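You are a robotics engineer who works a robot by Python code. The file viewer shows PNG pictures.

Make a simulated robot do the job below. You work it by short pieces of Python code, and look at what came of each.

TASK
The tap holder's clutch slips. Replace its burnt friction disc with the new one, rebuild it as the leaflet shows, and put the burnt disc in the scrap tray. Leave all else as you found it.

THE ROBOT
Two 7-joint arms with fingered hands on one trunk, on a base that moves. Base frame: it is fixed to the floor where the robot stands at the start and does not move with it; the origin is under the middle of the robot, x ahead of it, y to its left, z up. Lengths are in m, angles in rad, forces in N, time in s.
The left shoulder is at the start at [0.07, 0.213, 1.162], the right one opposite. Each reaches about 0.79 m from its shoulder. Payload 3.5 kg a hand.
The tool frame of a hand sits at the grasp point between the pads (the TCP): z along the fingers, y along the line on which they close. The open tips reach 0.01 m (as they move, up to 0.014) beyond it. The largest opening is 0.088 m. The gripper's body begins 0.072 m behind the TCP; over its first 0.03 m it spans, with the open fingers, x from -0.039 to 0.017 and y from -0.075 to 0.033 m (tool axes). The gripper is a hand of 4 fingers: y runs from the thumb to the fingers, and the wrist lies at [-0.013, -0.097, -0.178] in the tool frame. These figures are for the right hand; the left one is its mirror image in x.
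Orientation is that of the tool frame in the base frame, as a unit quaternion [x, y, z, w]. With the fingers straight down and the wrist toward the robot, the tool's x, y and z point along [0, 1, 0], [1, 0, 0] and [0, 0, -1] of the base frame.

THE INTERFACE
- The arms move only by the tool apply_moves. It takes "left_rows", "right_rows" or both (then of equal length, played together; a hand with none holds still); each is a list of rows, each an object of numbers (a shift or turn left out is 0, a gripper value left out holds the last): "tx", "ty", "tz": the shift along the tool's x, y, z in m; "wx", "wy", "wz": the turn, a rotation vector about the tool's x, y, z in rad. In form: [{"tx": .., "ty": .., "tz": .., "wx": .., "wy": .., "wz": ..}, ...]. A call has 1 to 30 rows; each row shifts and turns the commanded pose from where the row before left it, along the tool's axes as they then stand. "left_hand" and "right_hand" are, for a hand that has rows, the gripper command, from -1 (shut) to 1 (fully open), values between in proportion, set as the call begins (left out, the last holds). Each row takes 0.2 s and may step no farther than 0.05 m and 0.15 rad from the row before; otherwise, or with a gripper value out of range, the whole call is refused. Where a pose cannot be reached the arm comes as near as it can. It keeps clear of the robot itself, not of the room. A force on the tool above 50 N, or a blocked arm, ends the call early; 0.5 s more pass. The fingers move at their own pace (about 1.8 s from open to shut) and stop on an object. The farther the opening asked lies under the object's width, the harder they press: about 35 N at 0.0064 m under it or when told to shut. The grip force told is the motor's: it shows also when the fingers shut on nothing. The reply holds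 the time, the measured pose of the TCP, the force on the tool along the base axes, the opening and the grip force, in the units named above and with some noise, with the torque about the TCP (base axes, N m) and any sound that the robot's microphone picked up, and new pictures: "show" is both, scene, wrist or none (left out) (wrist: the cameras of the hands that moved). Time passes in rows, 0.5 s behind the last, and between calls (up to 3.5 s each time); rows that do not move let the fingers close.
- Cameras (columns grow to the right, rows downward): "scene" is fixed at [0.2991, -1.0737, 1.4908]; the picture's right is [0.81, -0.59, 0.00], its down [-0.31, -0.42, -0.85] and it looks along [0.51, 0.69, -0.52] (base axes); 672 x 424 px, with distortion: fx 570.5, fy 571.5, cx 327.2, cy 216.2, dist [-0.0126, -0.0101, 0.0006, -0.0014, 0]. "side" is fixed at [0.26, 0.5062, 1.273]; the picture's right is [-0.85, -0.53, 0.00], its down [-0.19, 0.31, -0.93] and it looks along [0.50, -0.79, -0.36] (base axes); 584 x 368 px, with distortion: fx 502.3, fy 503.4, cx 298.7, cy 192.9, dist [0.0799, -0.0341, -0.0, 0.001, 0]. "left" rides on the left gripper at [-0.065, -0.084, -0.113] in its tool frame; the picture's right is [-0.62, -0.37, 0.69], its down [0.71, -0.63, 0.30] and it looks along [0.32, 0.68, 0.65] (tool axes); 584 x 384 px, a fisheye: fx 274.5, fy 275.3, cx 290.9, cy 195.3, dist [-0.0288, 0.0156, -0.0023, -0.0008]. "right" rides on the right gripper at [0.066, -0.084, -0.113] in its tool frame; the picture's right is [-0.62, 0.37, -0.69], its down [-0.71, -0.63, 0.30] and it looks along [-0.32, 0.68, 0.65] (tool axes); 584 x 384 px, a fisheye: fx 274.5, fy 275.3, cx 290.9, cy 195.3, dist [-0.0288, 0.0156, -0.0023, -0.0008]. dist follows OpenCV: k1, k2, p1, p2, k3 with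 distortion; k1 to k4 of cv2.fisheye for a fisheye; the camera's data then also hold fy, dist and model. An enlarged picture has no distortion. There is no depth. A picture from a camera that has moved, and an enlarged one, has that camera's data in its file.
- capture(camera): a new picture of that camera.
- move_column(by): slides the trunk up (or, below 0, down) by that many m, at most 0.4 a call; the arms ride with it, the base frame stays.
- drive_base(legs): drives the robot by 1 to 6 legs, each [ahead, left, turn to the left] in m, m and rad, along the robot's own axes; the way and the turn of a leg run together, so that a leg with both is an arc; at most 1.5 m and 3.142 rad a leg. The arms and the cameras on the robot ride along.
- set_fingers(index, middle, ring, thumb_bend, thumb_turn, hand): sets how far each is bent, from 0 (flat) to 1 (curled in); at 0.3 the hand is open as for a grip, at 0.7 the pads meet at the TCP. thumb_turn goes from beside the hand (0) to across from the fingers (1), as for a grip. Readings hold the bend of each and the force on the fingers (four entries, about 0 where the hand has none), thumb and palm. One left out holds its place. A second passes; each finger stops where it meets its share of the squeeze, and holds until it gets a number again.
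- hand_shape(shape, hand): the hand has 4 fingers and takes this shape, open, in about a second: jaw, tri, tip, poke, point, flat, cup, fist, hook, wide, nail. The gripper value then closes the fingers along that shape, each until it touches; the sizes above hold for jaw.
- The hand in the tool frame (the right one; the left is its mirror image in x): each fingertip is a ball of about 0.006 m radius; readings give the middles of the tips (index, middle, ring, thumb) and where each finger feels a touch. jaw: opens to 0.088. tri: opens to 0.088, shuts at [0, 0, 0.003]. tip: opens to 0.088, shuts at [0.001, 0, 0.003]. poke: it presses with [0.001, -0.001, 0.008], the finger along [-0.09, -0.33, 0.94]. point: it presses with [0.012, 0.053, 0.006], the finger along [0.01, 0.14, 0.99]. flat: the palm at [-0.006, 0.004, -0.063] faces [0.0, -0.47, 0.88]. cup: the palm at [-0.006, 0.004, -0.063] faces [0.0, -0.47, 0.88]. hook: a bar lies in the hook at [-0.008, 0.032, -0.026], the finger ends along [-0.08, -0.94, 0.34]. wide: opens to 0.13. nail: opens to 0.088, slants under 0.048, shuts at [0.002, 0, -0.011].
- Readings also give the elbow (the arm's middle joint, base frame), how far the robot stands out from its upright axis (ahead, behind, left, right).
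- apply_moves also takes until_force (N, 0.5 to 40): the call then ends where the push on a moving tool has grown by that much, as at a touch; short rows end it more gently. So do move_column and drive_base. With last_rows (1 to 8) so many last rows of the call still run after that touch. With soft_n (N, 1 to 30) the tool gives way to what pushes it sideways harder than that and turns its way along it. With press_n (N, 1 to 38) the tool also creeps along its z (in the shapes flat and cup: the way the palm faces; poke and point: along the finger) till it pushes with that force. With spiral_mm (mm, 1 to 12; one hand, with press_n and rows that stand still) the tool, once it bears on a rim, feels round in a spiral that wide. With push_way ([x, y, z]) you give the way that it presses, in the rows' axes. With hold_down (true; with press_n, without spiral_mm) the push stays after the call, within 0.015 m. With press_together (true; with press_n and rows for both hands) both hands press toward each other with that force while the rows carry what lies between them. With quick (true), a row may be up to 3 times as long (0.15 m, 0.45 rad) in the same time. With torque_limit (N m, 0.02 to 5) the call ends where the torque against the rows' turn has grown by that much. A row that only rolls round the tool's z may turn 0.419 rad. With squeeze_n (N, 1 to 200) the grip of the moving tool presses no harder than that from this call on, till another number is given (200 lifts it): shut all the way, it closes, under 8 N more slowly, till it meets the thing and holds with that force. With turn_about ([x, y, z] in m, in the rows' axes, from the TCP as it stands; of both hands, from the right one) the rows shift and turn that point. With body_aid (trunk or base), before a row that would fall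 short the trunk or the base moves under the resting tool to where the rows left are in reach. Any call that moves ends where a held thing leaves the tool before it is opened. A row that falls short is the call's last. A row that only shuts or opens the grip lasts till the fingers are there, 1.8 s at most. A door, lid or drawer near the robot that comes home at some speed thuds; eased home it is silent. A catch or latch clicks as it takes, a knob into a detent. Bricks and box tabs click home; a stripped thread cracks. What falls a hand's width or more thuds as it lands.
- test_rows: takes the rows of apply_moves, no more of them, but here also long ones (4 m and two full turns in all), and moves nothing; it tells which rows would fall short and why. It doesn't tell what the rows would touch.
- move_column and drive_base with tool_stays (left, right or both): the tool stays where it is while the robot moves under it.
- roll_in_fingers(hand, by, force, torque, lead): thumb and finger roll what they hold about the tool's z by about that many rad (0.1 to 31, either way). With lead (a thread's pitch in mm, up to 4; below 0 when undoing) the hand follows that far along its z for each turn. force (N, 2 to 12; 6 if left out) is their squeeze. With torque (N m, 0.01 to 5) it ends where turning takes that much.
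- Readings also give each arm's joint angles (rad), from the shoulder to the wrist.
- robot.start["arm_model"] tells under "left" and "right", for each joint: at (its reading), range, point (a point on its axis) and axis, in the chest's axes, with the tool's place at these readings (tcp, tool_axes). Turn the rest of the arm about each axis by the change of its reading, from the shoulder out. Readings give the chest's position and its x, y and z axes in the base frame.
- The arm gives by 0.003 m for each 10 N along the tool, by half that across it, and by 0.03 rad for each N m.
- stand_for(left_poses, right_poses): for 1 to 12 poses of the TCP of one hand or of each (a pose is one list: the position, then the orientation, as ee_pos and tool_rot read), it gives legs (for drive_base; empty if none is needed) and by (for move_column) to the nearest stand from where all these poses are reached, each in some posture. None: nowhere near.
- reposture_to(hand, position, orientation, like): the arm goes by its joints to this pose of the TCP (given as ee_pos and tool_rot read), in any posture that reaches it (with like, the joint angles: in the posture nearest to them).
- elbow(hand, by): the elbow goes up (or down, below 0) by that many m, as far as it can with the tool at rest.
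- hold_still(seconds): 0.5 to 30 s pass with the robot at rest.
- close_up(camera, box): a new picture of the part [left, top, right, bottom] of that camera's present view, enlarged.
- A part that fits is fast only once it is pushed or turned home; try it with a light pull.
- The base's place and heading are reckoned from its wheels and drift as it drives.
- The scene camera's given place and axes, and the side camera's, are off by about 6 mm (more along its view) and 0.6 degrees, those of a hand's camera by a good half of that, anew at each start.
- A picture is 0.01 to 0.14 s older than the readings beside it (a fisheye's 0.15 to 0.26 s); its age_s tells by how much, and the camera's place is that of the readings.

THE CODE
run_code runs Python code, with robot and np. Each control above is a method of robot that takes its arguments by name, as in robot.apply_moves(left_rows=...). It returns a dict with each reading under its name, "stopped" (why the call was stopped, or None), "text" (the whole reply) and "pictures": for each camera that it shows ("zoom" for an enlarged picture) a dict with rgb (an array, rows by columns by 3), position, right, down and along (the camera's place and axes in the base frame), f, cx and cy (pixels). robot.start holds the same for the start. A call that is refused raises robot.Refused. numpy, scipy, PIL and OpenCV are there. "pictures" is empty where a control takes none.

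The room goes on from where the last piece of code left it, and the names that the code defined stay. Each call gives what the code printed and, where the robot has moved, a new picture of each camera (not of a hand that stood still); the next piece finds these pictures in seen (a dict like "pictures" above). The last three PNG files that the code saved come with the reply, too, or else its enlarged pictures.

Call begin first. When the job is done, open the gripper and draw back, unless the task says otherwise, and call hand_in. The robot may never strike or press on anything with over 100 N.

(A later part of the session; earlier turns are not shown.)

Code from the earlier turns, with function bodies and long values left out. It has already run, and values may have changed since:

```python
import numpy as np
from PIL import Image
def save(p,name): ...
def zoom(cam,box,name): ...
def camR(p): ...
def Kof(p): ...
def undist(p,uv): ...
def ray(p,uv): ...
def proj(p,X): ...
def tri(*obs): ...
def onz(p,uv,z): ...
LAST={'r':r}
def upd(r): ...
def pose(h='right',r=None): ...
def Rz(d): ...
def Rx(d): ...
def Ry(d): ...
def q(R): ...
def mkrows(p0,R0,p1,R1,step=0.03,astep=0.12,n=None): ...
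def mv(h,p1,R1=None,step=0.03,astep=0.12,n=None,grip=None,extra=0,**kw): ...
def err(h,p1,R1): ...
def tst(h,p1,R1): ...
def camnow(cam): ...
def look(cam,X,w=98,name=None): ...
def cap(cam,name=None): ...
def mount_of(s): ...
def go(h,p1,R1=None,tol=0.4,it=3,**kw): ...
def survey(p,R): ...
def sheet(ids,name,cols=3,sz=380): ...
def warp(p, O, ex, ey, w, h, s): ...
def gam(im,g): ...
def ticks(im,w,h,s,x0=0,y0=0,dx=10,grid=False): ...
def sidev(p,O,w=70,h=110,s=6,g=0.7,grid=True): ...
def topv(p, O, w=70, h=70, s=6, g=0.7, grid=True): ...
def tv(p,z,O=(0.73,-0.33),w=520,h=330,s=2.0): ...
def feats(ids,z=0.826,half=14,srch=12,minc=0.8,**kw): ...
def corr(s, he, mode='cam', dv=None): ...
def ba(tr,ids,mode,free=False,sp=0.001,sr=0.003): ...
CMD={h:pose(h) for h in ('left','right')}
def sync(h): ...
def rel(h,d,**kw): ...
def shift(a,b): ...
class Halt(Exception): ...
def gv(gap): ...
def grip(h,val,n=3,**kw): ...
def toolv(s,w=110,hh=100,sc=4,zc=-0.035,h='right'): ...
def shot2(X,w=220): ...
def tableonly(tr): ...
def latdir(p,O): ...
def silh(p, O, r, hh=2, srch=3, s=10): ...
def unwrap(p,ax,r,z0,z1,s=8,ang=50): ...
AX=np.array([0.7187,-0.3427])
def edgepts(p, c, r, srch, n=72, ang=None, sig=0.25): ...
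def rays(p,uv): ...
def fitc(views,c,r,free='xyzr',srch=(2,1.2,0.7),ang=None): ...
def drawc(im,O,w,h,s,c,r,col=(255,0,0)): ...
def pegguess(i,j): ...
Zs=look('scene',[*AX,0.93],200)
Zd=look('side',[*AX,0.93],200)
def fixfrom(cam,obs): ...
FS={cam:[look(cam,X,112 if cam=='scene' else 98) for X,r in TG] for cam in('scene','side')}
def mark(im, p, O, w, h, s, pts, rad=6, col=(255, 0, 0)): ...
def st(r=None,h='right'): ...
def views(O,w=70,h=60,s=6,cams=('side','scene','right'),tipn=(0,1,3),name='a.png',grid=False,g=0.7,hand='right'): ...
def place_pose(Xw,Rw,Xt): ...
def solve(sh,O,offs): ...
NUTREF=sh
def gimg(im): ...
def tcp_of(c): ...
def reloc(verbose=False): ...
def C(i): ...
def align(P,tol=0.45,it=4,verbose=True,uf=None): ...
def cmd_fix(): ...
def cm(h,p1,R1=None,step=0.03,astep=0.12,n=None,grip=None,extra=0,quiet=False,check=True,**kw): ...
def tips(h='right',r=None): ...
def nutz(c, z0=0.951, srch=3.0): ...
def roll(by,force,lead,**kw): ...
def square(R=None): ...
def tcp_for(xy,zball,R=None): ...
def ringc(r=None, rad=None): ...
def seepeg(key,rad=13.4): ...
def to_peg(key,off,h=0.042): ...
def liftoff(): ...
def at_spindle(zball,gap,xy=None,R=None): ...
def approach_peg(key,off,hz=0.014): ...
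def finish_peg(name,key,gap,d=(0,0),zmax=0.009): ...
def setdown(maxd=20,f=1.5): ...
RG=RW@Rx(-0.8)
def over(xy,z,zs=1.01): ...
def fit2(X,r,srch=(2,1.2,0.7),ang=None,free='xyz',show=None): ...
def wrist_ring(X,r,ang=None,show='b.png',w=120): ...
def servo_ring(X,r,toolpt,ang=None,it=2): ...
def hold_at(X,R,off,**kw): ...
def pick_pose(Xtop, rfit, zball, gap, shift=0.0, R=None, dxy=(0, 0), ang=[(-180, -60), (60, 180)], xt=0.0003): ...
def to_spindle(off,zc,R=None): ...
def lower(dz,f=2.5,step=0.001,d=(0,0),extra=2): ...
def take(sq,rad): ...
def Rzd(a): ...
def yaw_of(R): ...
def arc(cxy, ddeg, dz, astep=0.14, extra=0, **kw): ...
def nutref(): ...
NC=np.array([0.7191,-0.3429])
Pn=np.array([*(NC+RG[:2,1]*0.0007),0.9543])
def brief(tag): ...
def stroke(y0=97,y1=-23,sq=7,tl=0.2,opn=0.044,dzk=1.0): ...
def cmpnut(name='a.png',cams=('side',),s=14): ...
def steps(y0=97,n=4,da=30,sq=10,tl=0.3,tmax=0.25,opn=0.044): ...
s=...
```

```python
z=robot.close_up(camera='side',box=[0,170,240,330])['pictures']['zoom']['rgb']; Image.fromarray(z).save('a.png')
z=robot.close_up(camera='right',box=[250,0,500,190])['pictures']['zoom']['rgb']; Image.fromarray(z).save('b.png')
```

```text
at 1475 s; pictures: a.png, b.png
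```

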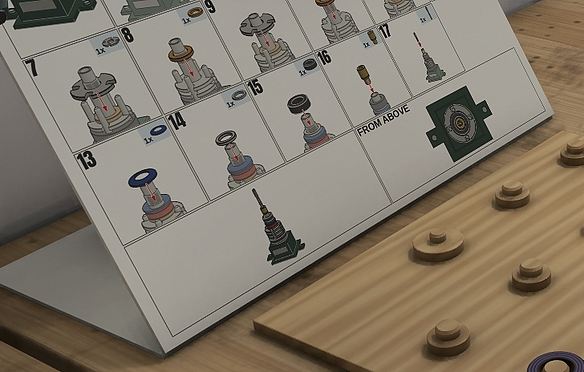

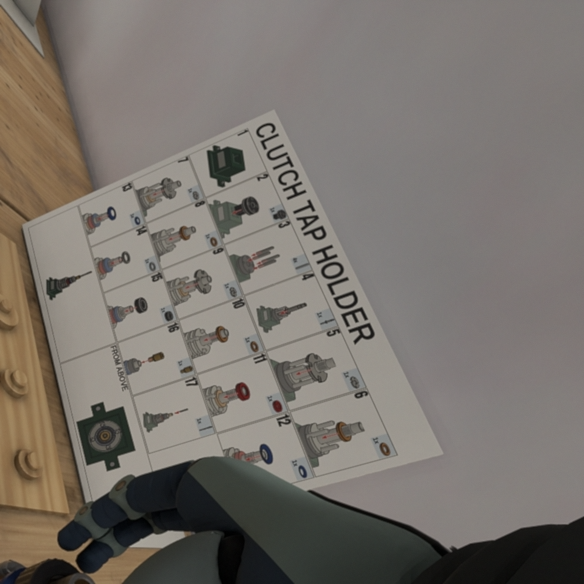

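```python
Pn[2]=0.9487; align(Pn,tol=0.5); cmd_fix()
arc(NC,62-yaw_of(CMD['right'][1]),0,extra=1)
grip('right',-1,n=8,squeeze_n=18); brief(' shut'); st()
for k in range(3):
    r=arc(NC,-14,0.05,astep=0.05,torque_limit=0.3,extra=3); brief(' step'); print(r['right_touch'])
    if r['stopped'] or abs(r['right_ft_torque'][2])>0.33: break
sh=views([*AX,0.945],70,44,6.5,grid=True,name='b.png')
```

```text
aligned [ 719.7 -342.7  948.5] err [-0.1  0.4  0.2] n 63 it 2
 shut yaw 62 p [ 719.1 -341.4  948.8] F [0.07, -0.45, -0.04] T [0.01, -0.01, 0.07] ff [8.0, 8.3, 0.0, 0.0, 16.8, 0.0] gap 0.0247 elb [0.4437, -0.5065, 1.2945] None
pos [ 719.1 -341.4  948.8] F [-0.5, -0.1, 0.7] T [0.01, -0.01, 0.07] gap 0.0247 gf 18.0 ff [8.0, 8.3, 0.0, 0.0, 16.8, 0.0] stop None
   tips [[7.1, 18.9, 2.6], [-7.8, 17.8, 2.7], [-0.5, -21.3, 1.1]] ['left_mean force: [0.04, 0.15, 0.02]', 'right_mean force: [0.07, -0.45, -0.04]', 'right_touch: [[0.0068, 0.0146, 0.0034], [-0.0069, 0.0151, 0.0029], -, [0.0004, -0.0179, 0.0024]]']
 step yaw 48 p [ 718.  -339.8  949. ] F [-2.38, 1.2, -0.33] T [-0.02, 0.01, 0.17] ff [8.0, 8.8, 0.0, 0.0, 14.6, 0.0] gap 0.0239 elb [0.4322, -0.5137, 1.2918] None
[[0.0062, 0.0138, 0.0027], [-0.0061, 0.014, 0.0023], None, [-0.0028, -0.0182, 0.0011]]
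 step yaw 35 p [ 718.1 -340.1  948.7] F [-2.49, 2.99, -0.06] T [0.01, 0.01, 0.27] ff [7.9, 9.3, 0.0, 0.1, 15.3, 0.0] gap 0.0238 elb [0.4275, -0.5174, 1.2917] None
[[0.006, 0.0145, 0.0034], [-0.0078, 0.0143, 0.0031], None, [-0.0004, -0.0168, 0.0024]]
 step yaw 20 p [ 718.6 -340.1  948.9] F [-1.86, 3.7, -0.47] T [0.0, 0.0, 0.3] ff [8.2, 9.4, 0.1, 0.0, 15.0, 0.0] gap 0.0235 elb [0.429, -0.5099, 1.2977] None
[[0.0067, 0.0138, 0.0031], [-0.0072, 0.0156, 0.003], None, [-0.001, -0.0166, 0.0021]]
at 1486 s; pictures: scene, right, side, b.png
```

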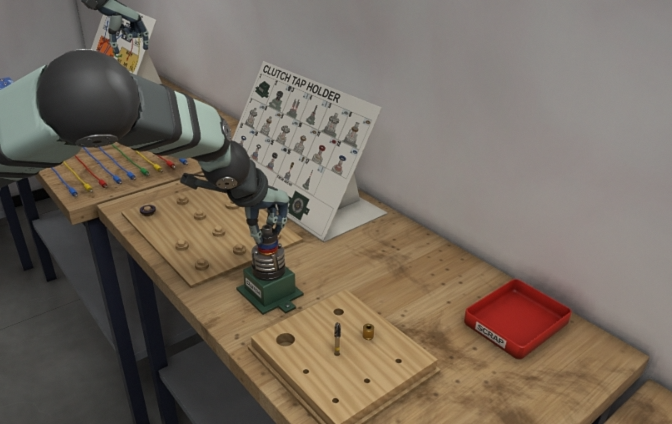

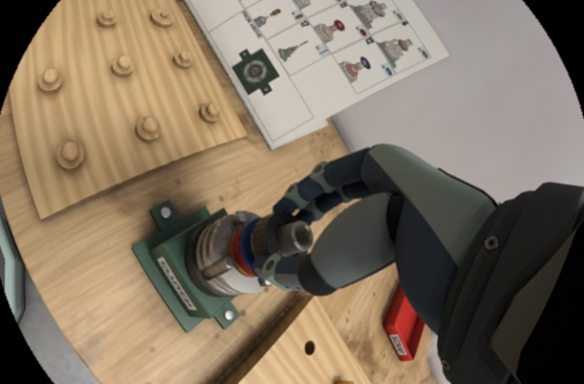

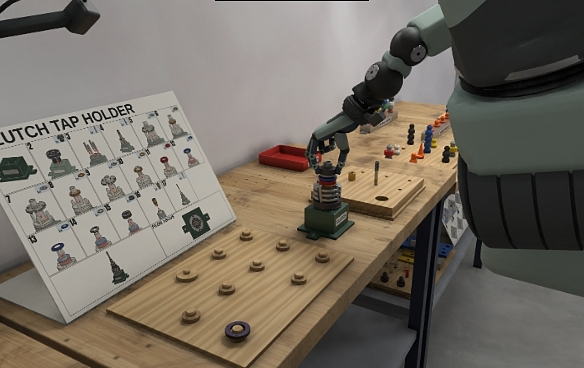

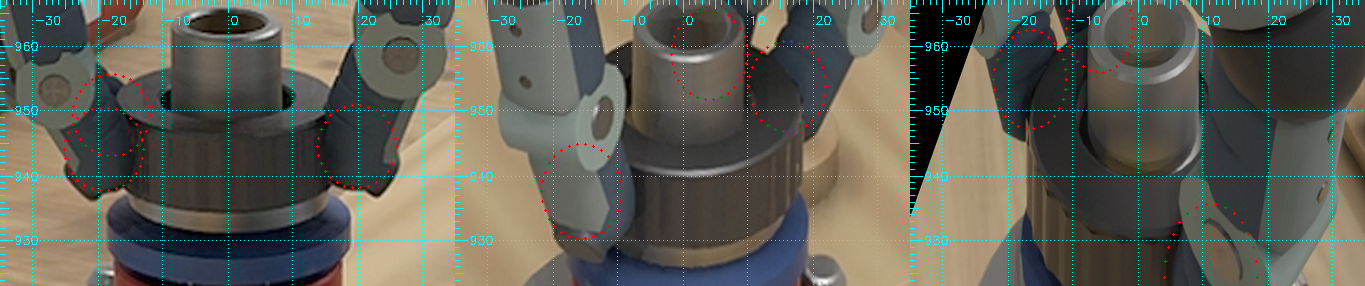

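```python
arc(NC,4,0,astep=0.05,extra=1)
grip('right',gv(0.046),n=4); 
arc(NC,47-yaw_of(CMD['right'][1]),0,extra=1)
rel('right',[0,0,20],step=0.004,until_force=3); rel('right',[0,0,40],step=0.008,extra=3); print(cmd_fix())
cmpnut(cams=('side','scene'),s=12)
```

```text
[ 0.7197 -0.3423  1.0088]
at 1493 s; pictures: scene, right, side, a.png
```

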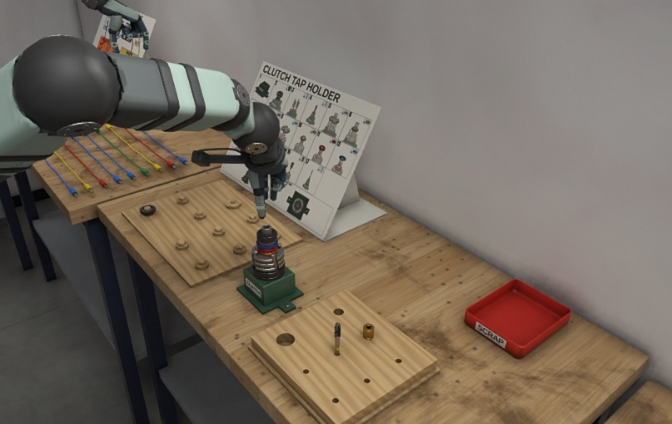

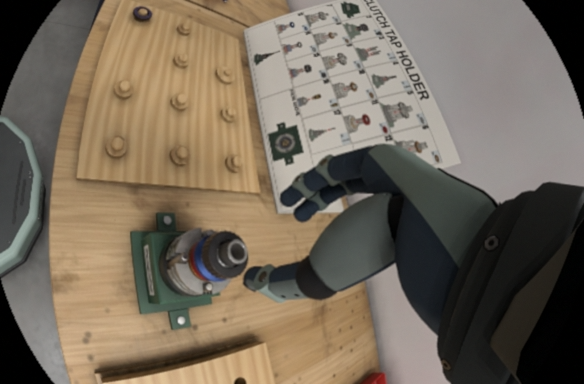

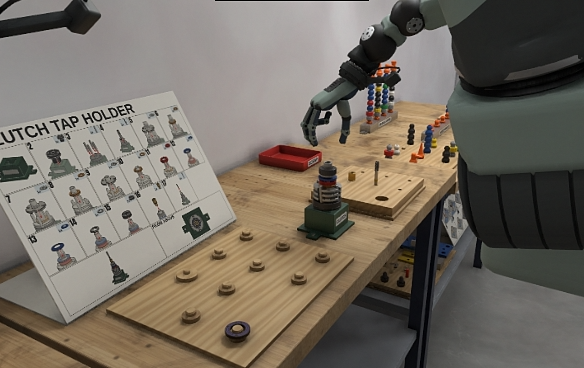

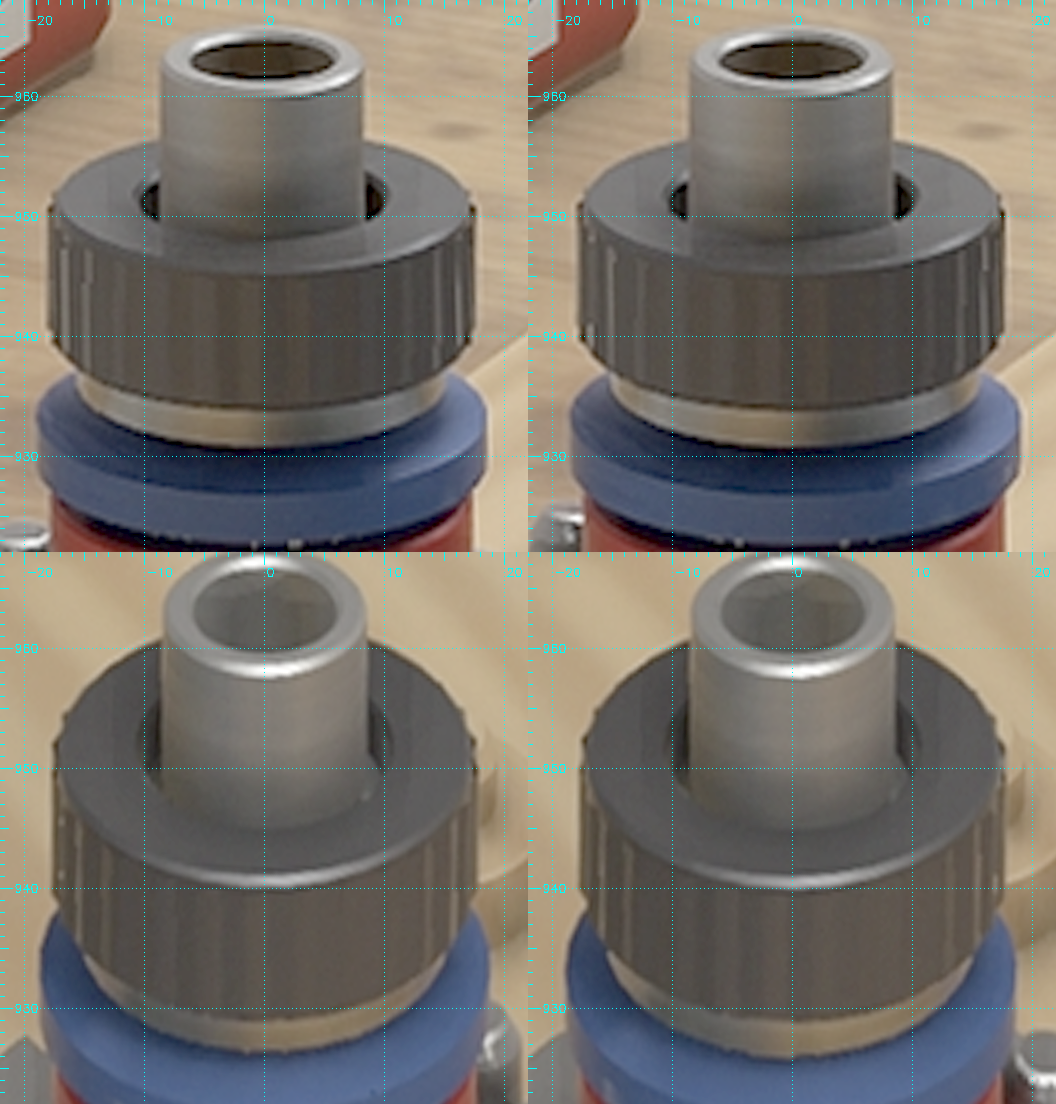

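```python
sh=views([*AX,0.905],80,110,5.5,grid=True,name='a.png')
X=np.array([*AX,0.9215])
vs=[C(look(cam,X,98 if cam=='side' else 112)) for cam in('side','scene')]+[C(look('right',X,130))]
sheet([topv(c,X,70,70,6,g=0.8,grid=True) for c in vs],'b.png',sz=None,cols=3)
```

```text
at 1493 s; pictures: a.png, b.png
```

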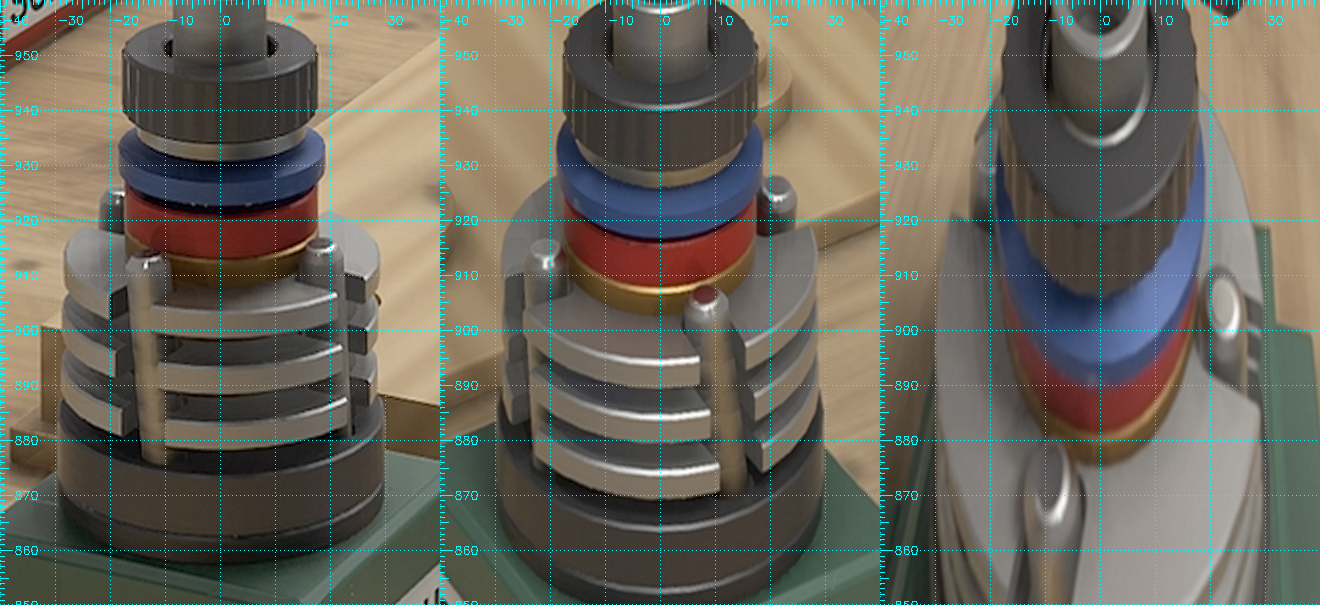

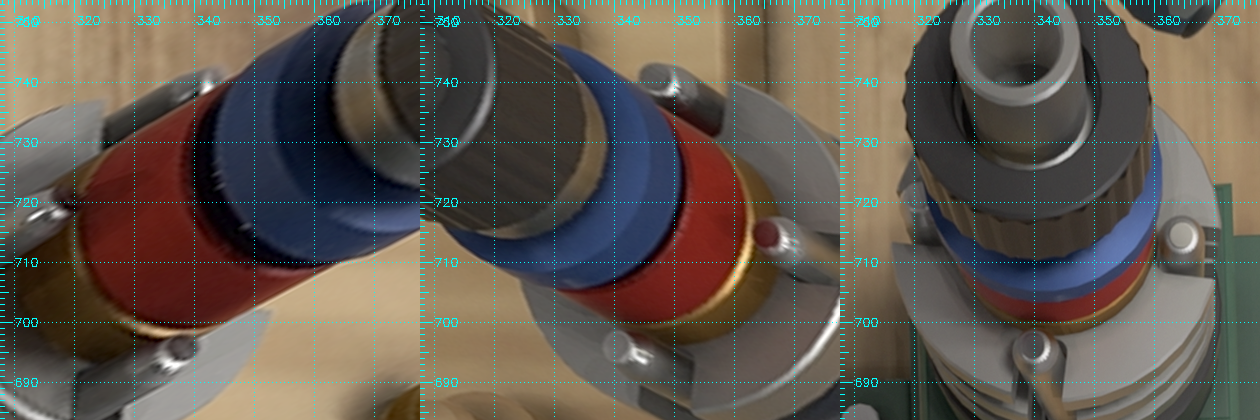

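```python
def find(o,path,dep=0):
    out=[]
    if isinstance(o,dict):
        if 'rgb' in o and 'position' in o: return [(path,o)]
        if dep<3:
            for k,v in list(o.items())[:60]: out+=find(v,f'{path}[{k!r}]',dep+1)
    elif isinstance(o,(list,tuple)) and dep<3 and len(o)<60:
        for i,v in enumerate(o): out+=find(v,f'{path}[{i}]',dep+1)
    return out
AL=[]
for k,v in list(globals().items()):
    if k.startswith('_') or k in('AL',): continue
    AL+=find(v,k)
for p_,o in AL: print(p_,o.get('cam'),o.get('id'),round(o['f']),o['rgb'].shape)
```

```text
seen['scene'] None None 570 (424, 672, 3)
seen['right'] None None 274 (384, 584, 3)
seen['left'] None None 274 (384, 584, 3)
seen['side'] None None 502 (368, 584, 3)
z1 None None 1717 (422, 672, 3)
z2 left 92 1574 (584, 584, 3)
z3 None None 3421 (422, 672, 3)
S0['scene'] None None 570 (424, 672, 3)
S0['right'] None None 274 (384, 584, 3)
S0['left'] None None 274 (384, 584, 3)
S0['side'] None None 502 (368, 584, 3)
c right 496 858 (584, 584, 3)
ref None None 1071 (584, 584, 3)
sh[0] side 743 2970 (372, 584, 3)
sh[1] scene 744 3396 (422, 672, 3)
sh[2] right 745 634 (584, 584, 3)
w right 22 1152 (584, 584, 3)
vs[0] side 746 3000 (372, 584, 3)
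vs[1] scene 747 3424 (422, 672, 3)
vs[2] right 748 997 (584, 584, 3)
HV[0] right 25 410 (584, 584, 3)
HV[1] right 27 396 (584, 584, 3)
HV[2] right 31 526 (584, 584, 3)
PV[0] right 32 490 (584, 584, 3)
PV[1] right 34 466 (584, 584, 3)
PV[2] right 30 588 (584, 584, 3)
PV[3] right 26 615 (584, 584, 3)
vw[0] right 34 466 (584, 584, 3)
Zs scene 37 1914 (422, 672, 3)
Zd side 38 1474 (372, 584, 3)
FS['scene'][0] scene 39 3421 (422, 672, 3)
FS['scene'][1] scene 40 3392 (422, 672, 3)
FS['scene'][2] scene 41 3396 (422, 672, 3)
FS['scene'][3] scene 42 3388 (422, 672, 3)
FS['scene'][4] scene 43 3419 (422, 672, 3)
FS['scene'][5] scene 44 3421 (422, 672, 3)
FS['scene'][6] scene 45 3421 (422, 672, 3)
FS['scene'][7] scene 46 3396 (422, 672, 3)
FS['scene'][8] scene 47 3396 (422, 672, 3)
FS['side'][0] side 48 3000 (372, 584, 3)
FS['side'][1] side 49 3018 (372, 584, 3)
FS['side'][2] side 50 3003 (372, 584, 3)
FS['side'][3] side 51 3008 (372, 584, 3)
FS['side'][4] side 52 3016 (372, 584, 3)
FS['side'][5] side 53 3000 (372, 584, 3)
FS['side'][6] side 54 2998 (372, 584, 3)
FS['side'][7] side 55 3018 (372, 584, 3)
FS['side'][8] side 56 3020 (372, 584, 3)
OB['scene'][0][0] scene 39 3421 (422, 672, 3)
OB['scene'][1][0] scene 40 3392 (422, 672, 3)
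OB['scene'][2][0] scene 41 3396 (422, 672, 3)
OB['scene'][3][0] scene 42 3388 (422, 672, 3)
OB['scene'][4][0] scene 43 3419 (422, 672, 3)
OB['scene'][5][0] scene 44 3421 (422, 672, 3)
OB['scene'][6][0] scene 45 3421 (422, 672, 3)
OB['scene'][7][0] scene 46 3396 (422, 672, 3)
OB['scene'][8][0] scene 47 3396 (422, 672, 3)
OB['side'][0][0] side 48 3000 (372, 584, 3)
OB['side'][1][0] side 49 3018 (372, 584, 3)
OB['side'][2][0] side 51 3008 (372, 584, 3)
OB['side'][3][0] side 52 3016 (372, 584, 3)
OB['side'][4][0] side 53 3000 (372, 584, 3)
OB['side'][5][0] side 54 2998 (372, 584, 3)
OB['side'][6][0] side 55 3018 (372, 584, 3)
OB['side'][7][0] side 56 3020 (372, 584, 3)
NUTREF[0] side 126 3000 (372, 584, 3)
NUTREF[1] scene 127 3400 (422, 672, 3)
NUTREF[2] right 128 1125 (584, 584, 3)
s9 right 324 981 (584, 584, 3)
sp[0] side 373 2970 (372, 584, 3)
sp[1] scene 374 3424 (422, 672, 3)
sp[2] right 375 646 (584, 584, 3)
at 1493 s; pictures: none, as the robot has not moved
```

```python
O=np.array([*AX,0.900])
def vis(o):
    d=O-o['position']; z=d@o['along']; u=o['cx']+o['f']*(d@o['right'])/z; v=o['cy']+o['f']*(d@o['down'])/z
    return 60<u<o['rgb'].shape[1]-60 and 60<v<o['rgb'].shape[0]-60
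cand={cam:[s for s in FS[cam] if vis(s)] for cam in FS}; print({k:[s['id'] for s in v] for k,v in cand.items()},vis(Zs),vis(Zd))
old={'side':C(cand['side'][0]) if cand['side'] else C(Zd),'scene':C(cand['scene'][0]) if cand['scene'] else C(Zs)}
def cmppins(name='a.png'):
    ims=[]
    for cam in('side','scene'):
        ims.append(sidev(old[cam],O,72,80,6,g=0.7,grid=True))
    for cam in('side','scene'):
        ims.append(sidev(C(look(cam,O,98 if cam=='side' else 112)),O,72,80,6,g=0.7,grid=True))
    sheet(ims,name,sz=None,cols=2)
cmppins()
```

```text
{'scene': [], 'side': [50, 51]} True True
at 1493 s; pictures: a.png
```

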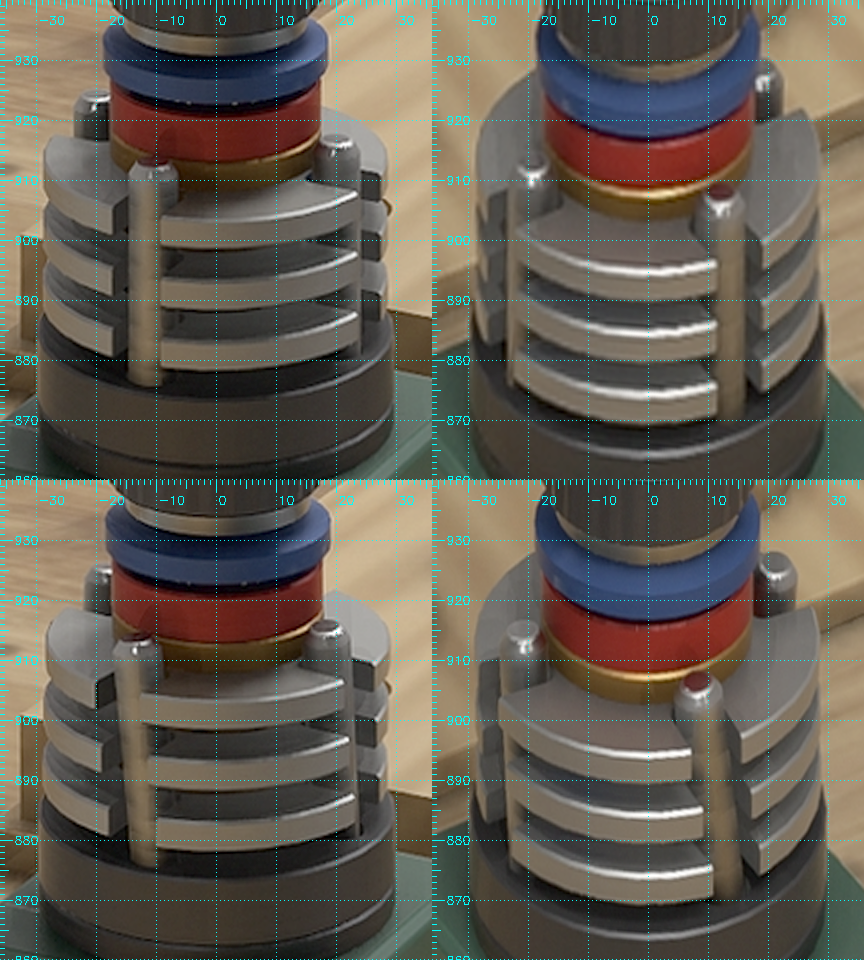

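```python
grip('right',gv(0.074),n=4); square(RG)
PC=np.array([0.7186,-0.3428])
P=tcp_for(PC+RG[:2,1]*0.001,0.9125)
align([P[0],P[1],1.0],tol=0.7) if False else None
cm('right',[P[0],P[1],0.975],step=0.008,extra=3,until_force=3); align([P[0],P[1],0.975],tol=0.7)
cm('right',CMD['right'][0]+[0,0,P[2]+0.001-0.975],step=0.005,until_force=2.5,extra=3)
align(P,tol=0.4); cmd_fix()
arc(PC,-5,0,extra=3); st()
sh=views([*AX,0.925],96,76,4.8,grid=True)
```

```text
aligned [ 719.  -341.8  975.4] err [ 0.2 -0.3 -0.4] n 69 it 0
Traceback (most recent call last):
  File "code152", line 7, in <module>
    cm('right',CMD['right'][0]+[0,0,P[2]+0.001-0.975],step=0.005,until_force=2.5,extra=3)
    ~~^^^^^^^^^^^^^^^^^^^^^^^^^^^^^^^^^^^^^^^^^^^^^^^^^^^^^^^^^^^^^^^^^^^^^^^^^^^^^^^^^^^
  File "code55", line 32, in cm
    if not quiet: raise Halt('STOPPED '+str(r['stopped']))
                  ^^^^^^^^^^^^^^^^^^^^^^^^^^^^^^^^^^^^^^^^
Halt: STOPPED stopped in row 13 (right hand): the force on the tool changed by as much as was asked; the commanded pose now lies on the row's line, as far along as the tool got
at 1501 s; pictures: scene, right, side, 1961_zoom.png, 1965_zoom.png
```

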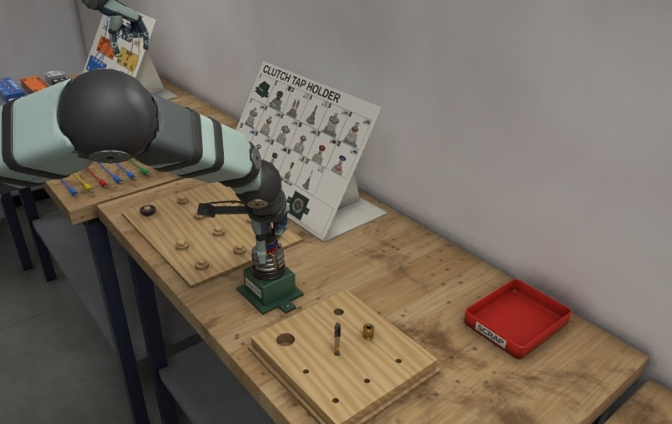

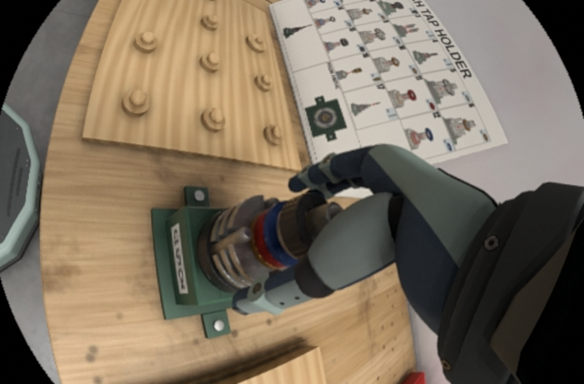

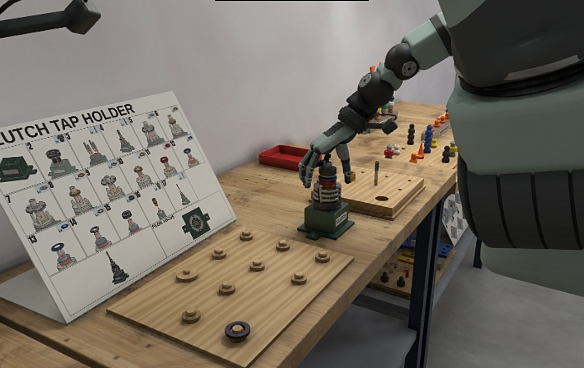

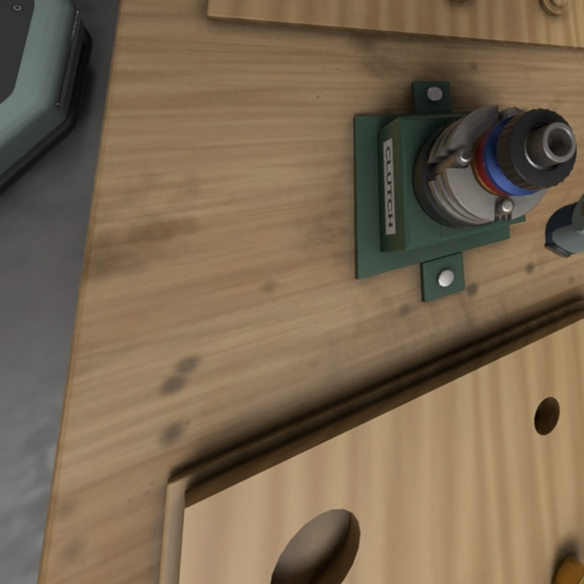

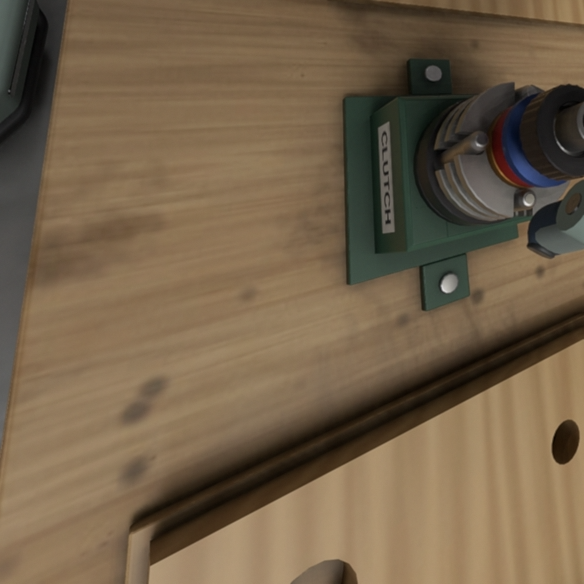

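```python
upd(robot.hold_still(seconds=0.8)); st(); reloc(True)
sh=views([*AX,0.935],110,90,4.2,grid=True,tipn=(0,1,2,3))
```

```text
pos [ 719.3 -342.1  922.6] F [1.6, -1.5, 0.6] T [0.0, 0.06, 0.02] gap 0.0758 gf 0.1 ff [0.0, 0.0, 1.4, 0.0, 0.0, 0.1] stop None
   tips [[7.7, 43.1, 3.5], [-7.1, 42.6, 4.1], [-0.1, -43.9, 3.1]] ['left_mean force: [-0.07, -0.04, -0.28]', 'right_mean force: [1.4, -1.02, 0.29]', 'right_touch: [-, -, [-0.0165, 0.0022, -0.0288], -]']
reloc n 59 inl 51 p [ 719.3 -343.   923.6] reading [ 719.3 -342.1  922.6] rot vs cmd [-0.07  0.13 -0.13]
at 1501 s; pictures: scene, side, a.png
```

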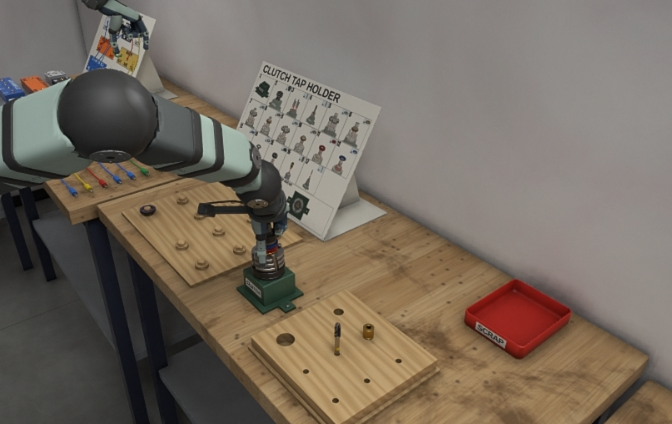

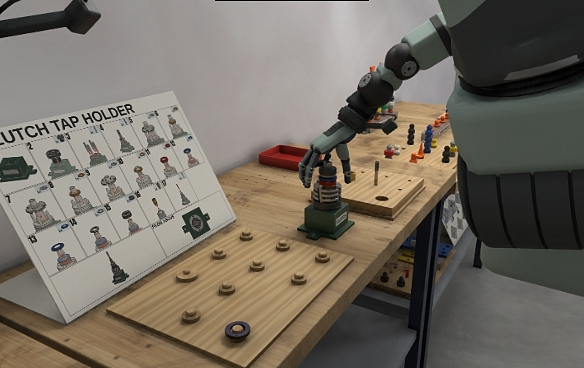

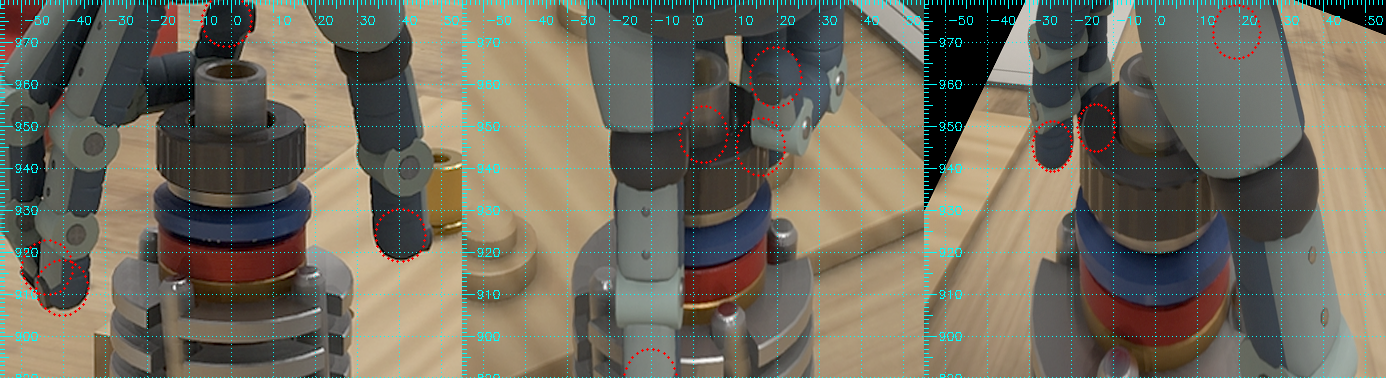

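```python
print(LAST['r']['right_bend'])
rel('right',[0,0,25],step=0.004); rel('right',[0,0,50],step=0.01,extra=2)
b=LAST['r']['right_bend']; print(b)
r=upd(robot.set_fingers(hand='right',ring=0.25)); r=upd(robot.hold_still(seconds=1)); print(r['right_bend'],r['right_fingertips']); print(r['text'][-900:])
```

```text
[0.36, 0.36, 0.95, 0.35, 0.98]
[0.36, 0.36, 0.95, 0.35, 0.98]
[0.36, 0.36, 0.67, 0.35, 0.98] [[0.0077, 0.0431, 0.0035], [-0.0071, 0.0426, 0.0041], [-0.0219, 0.0188, -0.0138], [-0.0001, -0.0439, 0.0031]]
52, -0.391]
left_elbow: [0.379, 0.233, 1.4286]
right_ee_pos: [0.7184, -0.3412, 0.998]
right_tool_rot: [0.367, 0.93, 0.005, 0.001]
right_ft_force: [0.6, -0.4, 0.3]
right_mean force: [0.07, 0.22, 0.09]
right_ft_torque: [0.02, 0.04, -0.02]
right_finger_gap: 0.0725
right_gripper_force: 0.0
right_shape: fingers
right_bend: [0.36, 0.36, 0.67, 0.35, 0.98]
right_finger forces: [0.1, 0.0, 0.1, 0.0, 0.0, 0.1]
right_fingertips: [[0.0077, 0.0431, 0.0035], [-0.0071, 0.0426, 0.0041], [-0.0219, 0.0188, -0.0138], [-0.0001, -0.0439, 0.0031]]
right_joint angles: [2.597, 0.881, 0.295, 1.888, 0.319, -0.389, -1.354]
right_elbow: [0.4132, -0.512, 1.3148]
trunk travel left (down, up): [-0.726, 0.114]
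robot x, y, heading: [0.2178, -0.0726, 0.005]
stands out: [0.574, 0.265, 0.422, 0.512]
chest position: [0.2212, -0.0768, 1.1621]
chest axes: [[1.0, 0.0051, -0.0027], [-0.0051, 1.0, 0.0003], [0.0027, -0.0003, 1.0]]
at 1507 s; pictures: scene, right, side
```

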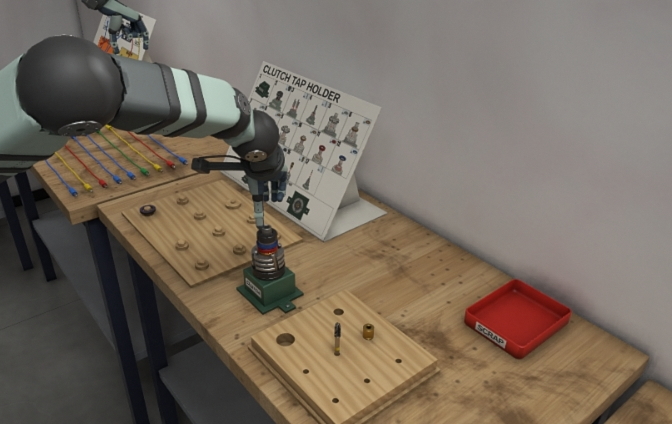

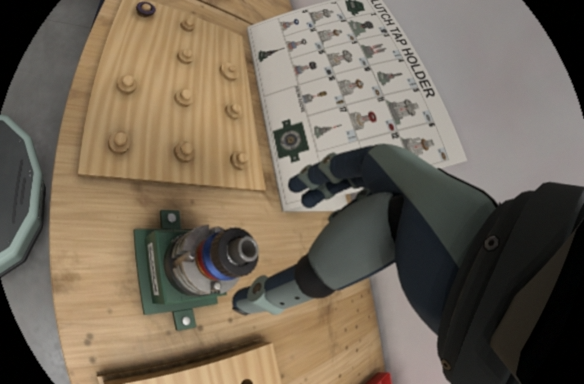

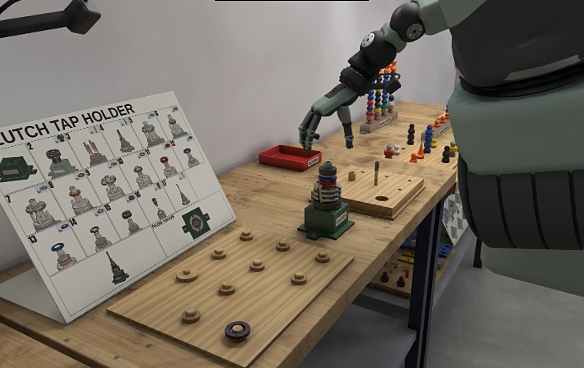

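```python
for k in range(3):
    r=upd(robot.set_fingers(hand='right',ring=0.28)); print(r['right_bend'],r['right_fingertips'][2])
    if r['right_bend'][2]<0.33: break
assert r['right_bend'][2]<0.36
cmd_fix()
cm('right',[P[0],P[1],0.975],step=0.008,extra=3,until_force=3); align([P[0],P[1],0.975],tol=0.7)
cm('right',CMD['right'][0]+[0,0,P[2]+0.001-0.975],step=0.005,until_force=2.5,extra=3)
align(P,tol=0.4); cmd_fix()
arc(PC,-5,0,extra=3); st()
sh=views([*AX,0.925],110,76,4.2,grid=True,tipn=(0,1,2,3))
```

```text
[0.36, 0.36, 0.49, 0.35, 0.98] [-0.0227, 0.0324, -0.004]
[0.36, 0.36, 0.34, 0.35, 0.98] [-0.022, 0.0458, -0.0011]
[0.36, 0.36, 0.28, 0.35, 0.98] [-0.0235, 0.0535, -0.001]
aligned [ 719.4 -342.6  975.4] err [-0.1  0.5 -0.4] n 68 it 0
aligned [ 719.  -341.8  915.5] err [ 0.3 -0.3  0.1] n 39 it 1
pos [ 719.2 -340.2  916.6] F [0.6, 0.3, 0.3] T [0.01, 0.01, -0.02] gap 0.0724 gf 0.0 ff [0.0, 0.0, 0.1, 0.0, 0.0, 0.1] stop None
   tips [[7.7, 43.1, 3.5], [-7.1, 42.6, 4.1], [-0.1, -43.9, 3.1]] ['left_mean force: [-0.02, -0.27, 0.29]', 'right_mean force: [0.36, -0.1, 0.03]']
at 1517 s; pictures: scene, right, side, a.png
```

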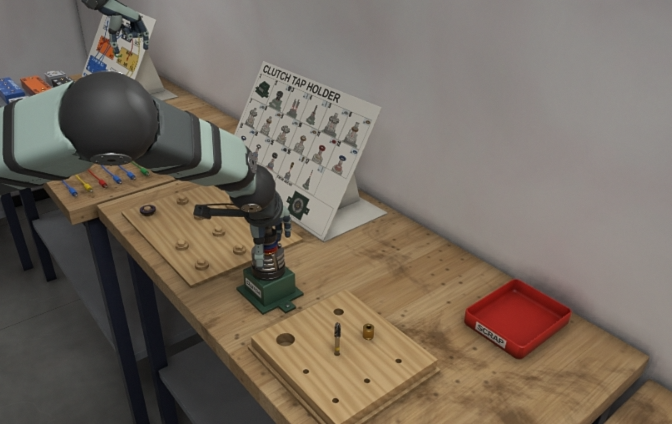

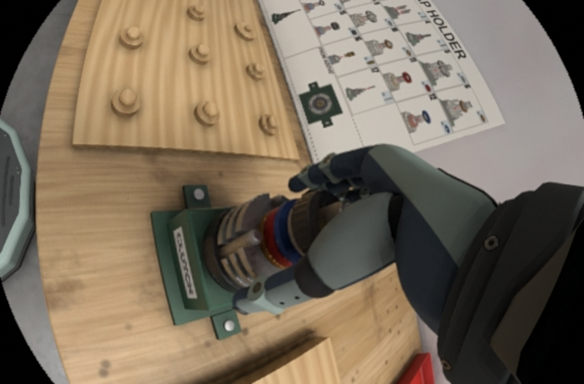

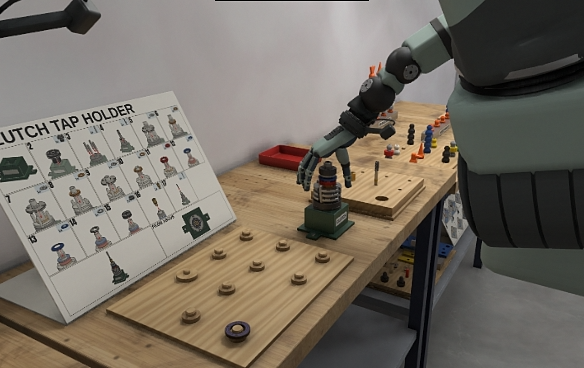

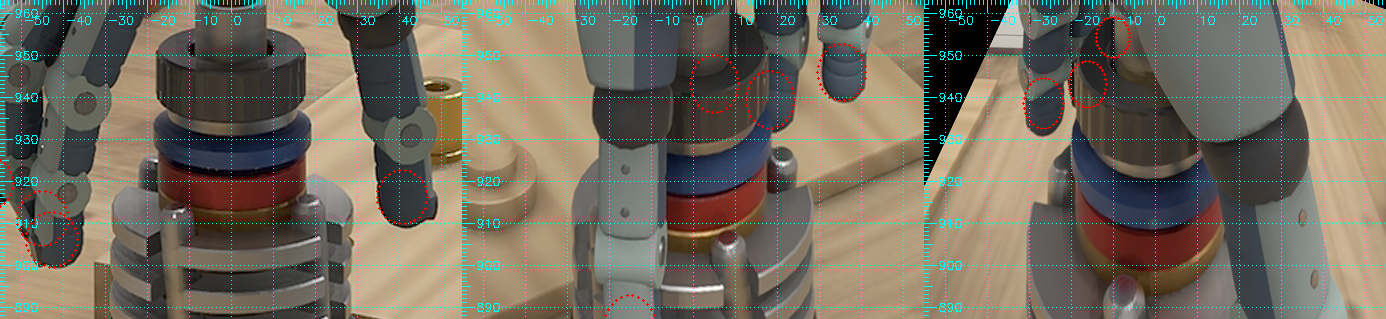

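```python
for k in range(2):
    r=upd(robot.set_fingers(hand='right',index=0.52,middle=0.52,thumb_bend=0.52)); print(r['right_bend']); st()
r=upd(robot.hold_still(seconds=0.6)); st()
t=r['right_touch']
if all(t[i] is not None for i in(0,1,3)):
    r=arc(PC,6,0,astep=0.03,torque_limit=0.4,extra=3); brief('turn'); print(r['right_touch'])
cmppins()
```

```text
[0.45, 0.46, 0.28, 0.52, 0.97]
pos [ 717.2 -342.9  915. ] F [-1.6, -2.6, 0.1] T [0.0, -0.05, 0.04] gap 0.0495 gf 13.0 ff [5.6, 6.1, 0.1, 0.1, 14.2, 0.0] stop None
   tips [[6.1, 33.3, 4.9], [-8.8, 32.0, 3.9], [3.1, -32.1, 3.5]] ['left_mean force: [0.23, -0.04, -0.44]', 'right_mean force: [-0.91, -0.96, -0.08]', 'right_touch: [[0.006, 0.0293, 0.0036], [-0.0081, 0.0284, 0.0038], -, [0.0024, -0.0283, 0.003]]']
[0.45, 0.47, 0.28, 0.46, 0.98]
pos [ 717.4 -342.4  915. ] F [-2.8, -1.1, 0.2] T [-0.04, 0.06, -0.03] gap 0.0499 gf 11.7 ff [3.5, 6.7, 0.0, 0.1, 13.2, 0.0] stop None
   tips [[5.6, 33.5, 3.7], [-8.8, 32.0, 3.9], [3.0, -32.2, 3.1]] ['left_mean force: [0.0, -0.08, 0.06]', 'right_mean force: [-2.18, -1.31, 0.13]', 'right_touch: [[0.0052, 0.0288, 0.0043], [-0.0093, 0.0279, 0.0035], -, [0.0026, -0.0284, 0.0028]]']
pos [ 717.3 -342.4  914.9] F [-2.4, -2.1, -0.2] T [-0.05, 0.04, -0.01] gap 0.0498 gf 12.2 ff [3.6, 6.9, 0.1, 0.1, 13.2, 0.1] stop None
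   tips [[5.6, 33.5, 3.7], [-8.8, 32.0, 3.9], [3.0, -32.2, 3.1]] ['left_mean force: [0.36, -0.01, -0.26]', 'right_mean force: [-2.19, -1.33, -0.13]', 'right_touch: [[0.005, 0.0289, 0.0043], [-0.0094, 0.0276, 0.0045], -, [0.0018, -0.0285, 0.0032]]']
turn yaw 48 p [ 717.7 -340.4  916.2] F [-3.91, -0.93, 1.83] T [-0.06, 0.07, 0.0] ff [0.7, 2.8, 0.0, 0.0, 8.5, 0.1] gap 0.0437 elb [0.4495, -0.5131, 1.2763] None
[[0.0047, 0.0283, 0.0029], [-0.0096, 0.0291, 0.003], None, [0.0039, -0.0268, 0.0038]]
at 1522 s; pictures: scene, right, side, a.png
```

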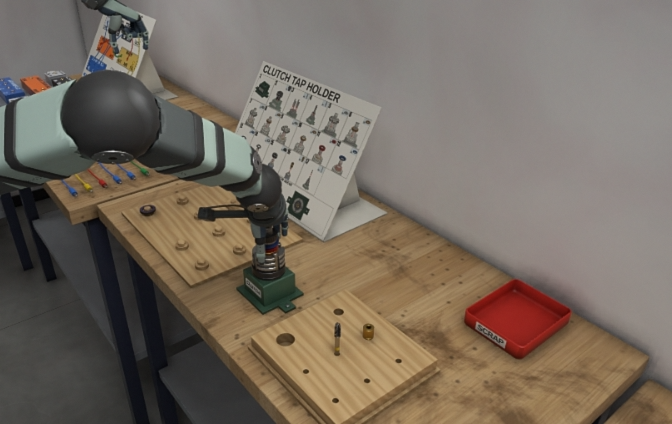

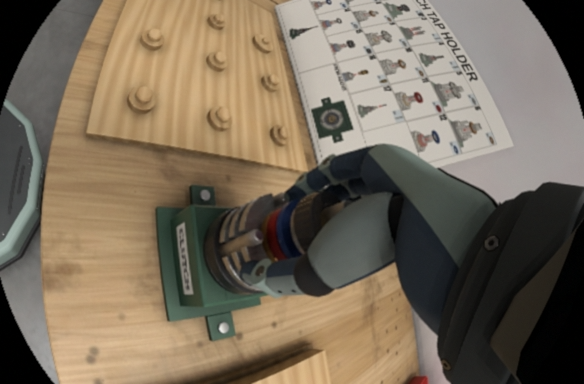

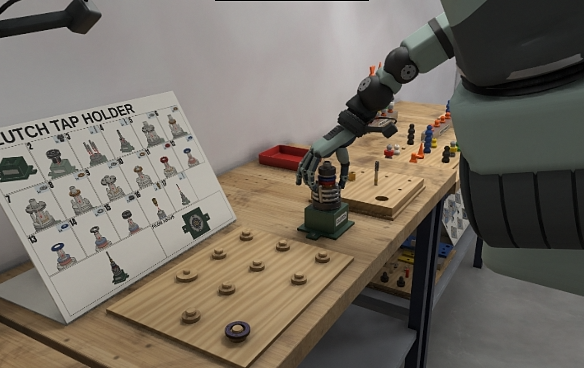

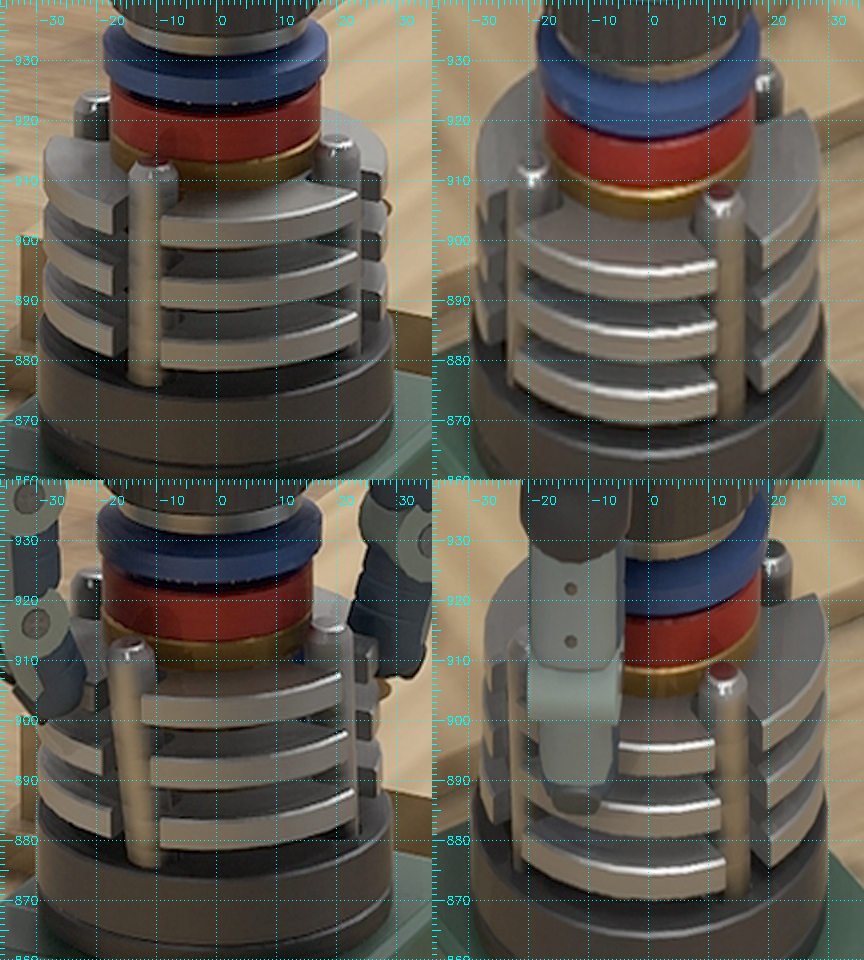

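```python
r=upd(robot.set_fingers(hand='right',index=0.36,middle=0.36,thumb_bend=0.36)); r=upd(robot.set_fingers(hand='right',index=0.36,middle=0.36,thumb_bend=0.36)); print(r['right_bend']); st()
r=rel('right',[0,0,0],n=1,extra=2); reloc(True)
cmppins()
```

```text
[0.36, 0.36, 0.28, 0.37, 1.0]
pos [ 718.9 -340.5  915.5] F [-0.3, -0.2, 0.8] T [-0.01, 0.01, -0.01] gap 0.0724 gf 0.1 ff [0.0, 0.1, 0.1, 0.1, 0.0, 0.1] stop None
   tips [[4.7, 42.8, 3.7], [-9.1, 43.8, 3.5], [-2.4, -43.9, 2.2]] ['left_mean force: [-0.08, -0.13, 0.18]', 'right_mean force: [-0.58, -0.57, 0.41]']
reloc n 53 inl 42 p [ 719.4 -342.1  915.7] reading [ 718.8 -340.6  915.5] rot vs cmd [-0.18  0.15 -0.21]
at 1529 s; pictures: scene, right, side, a.png
```

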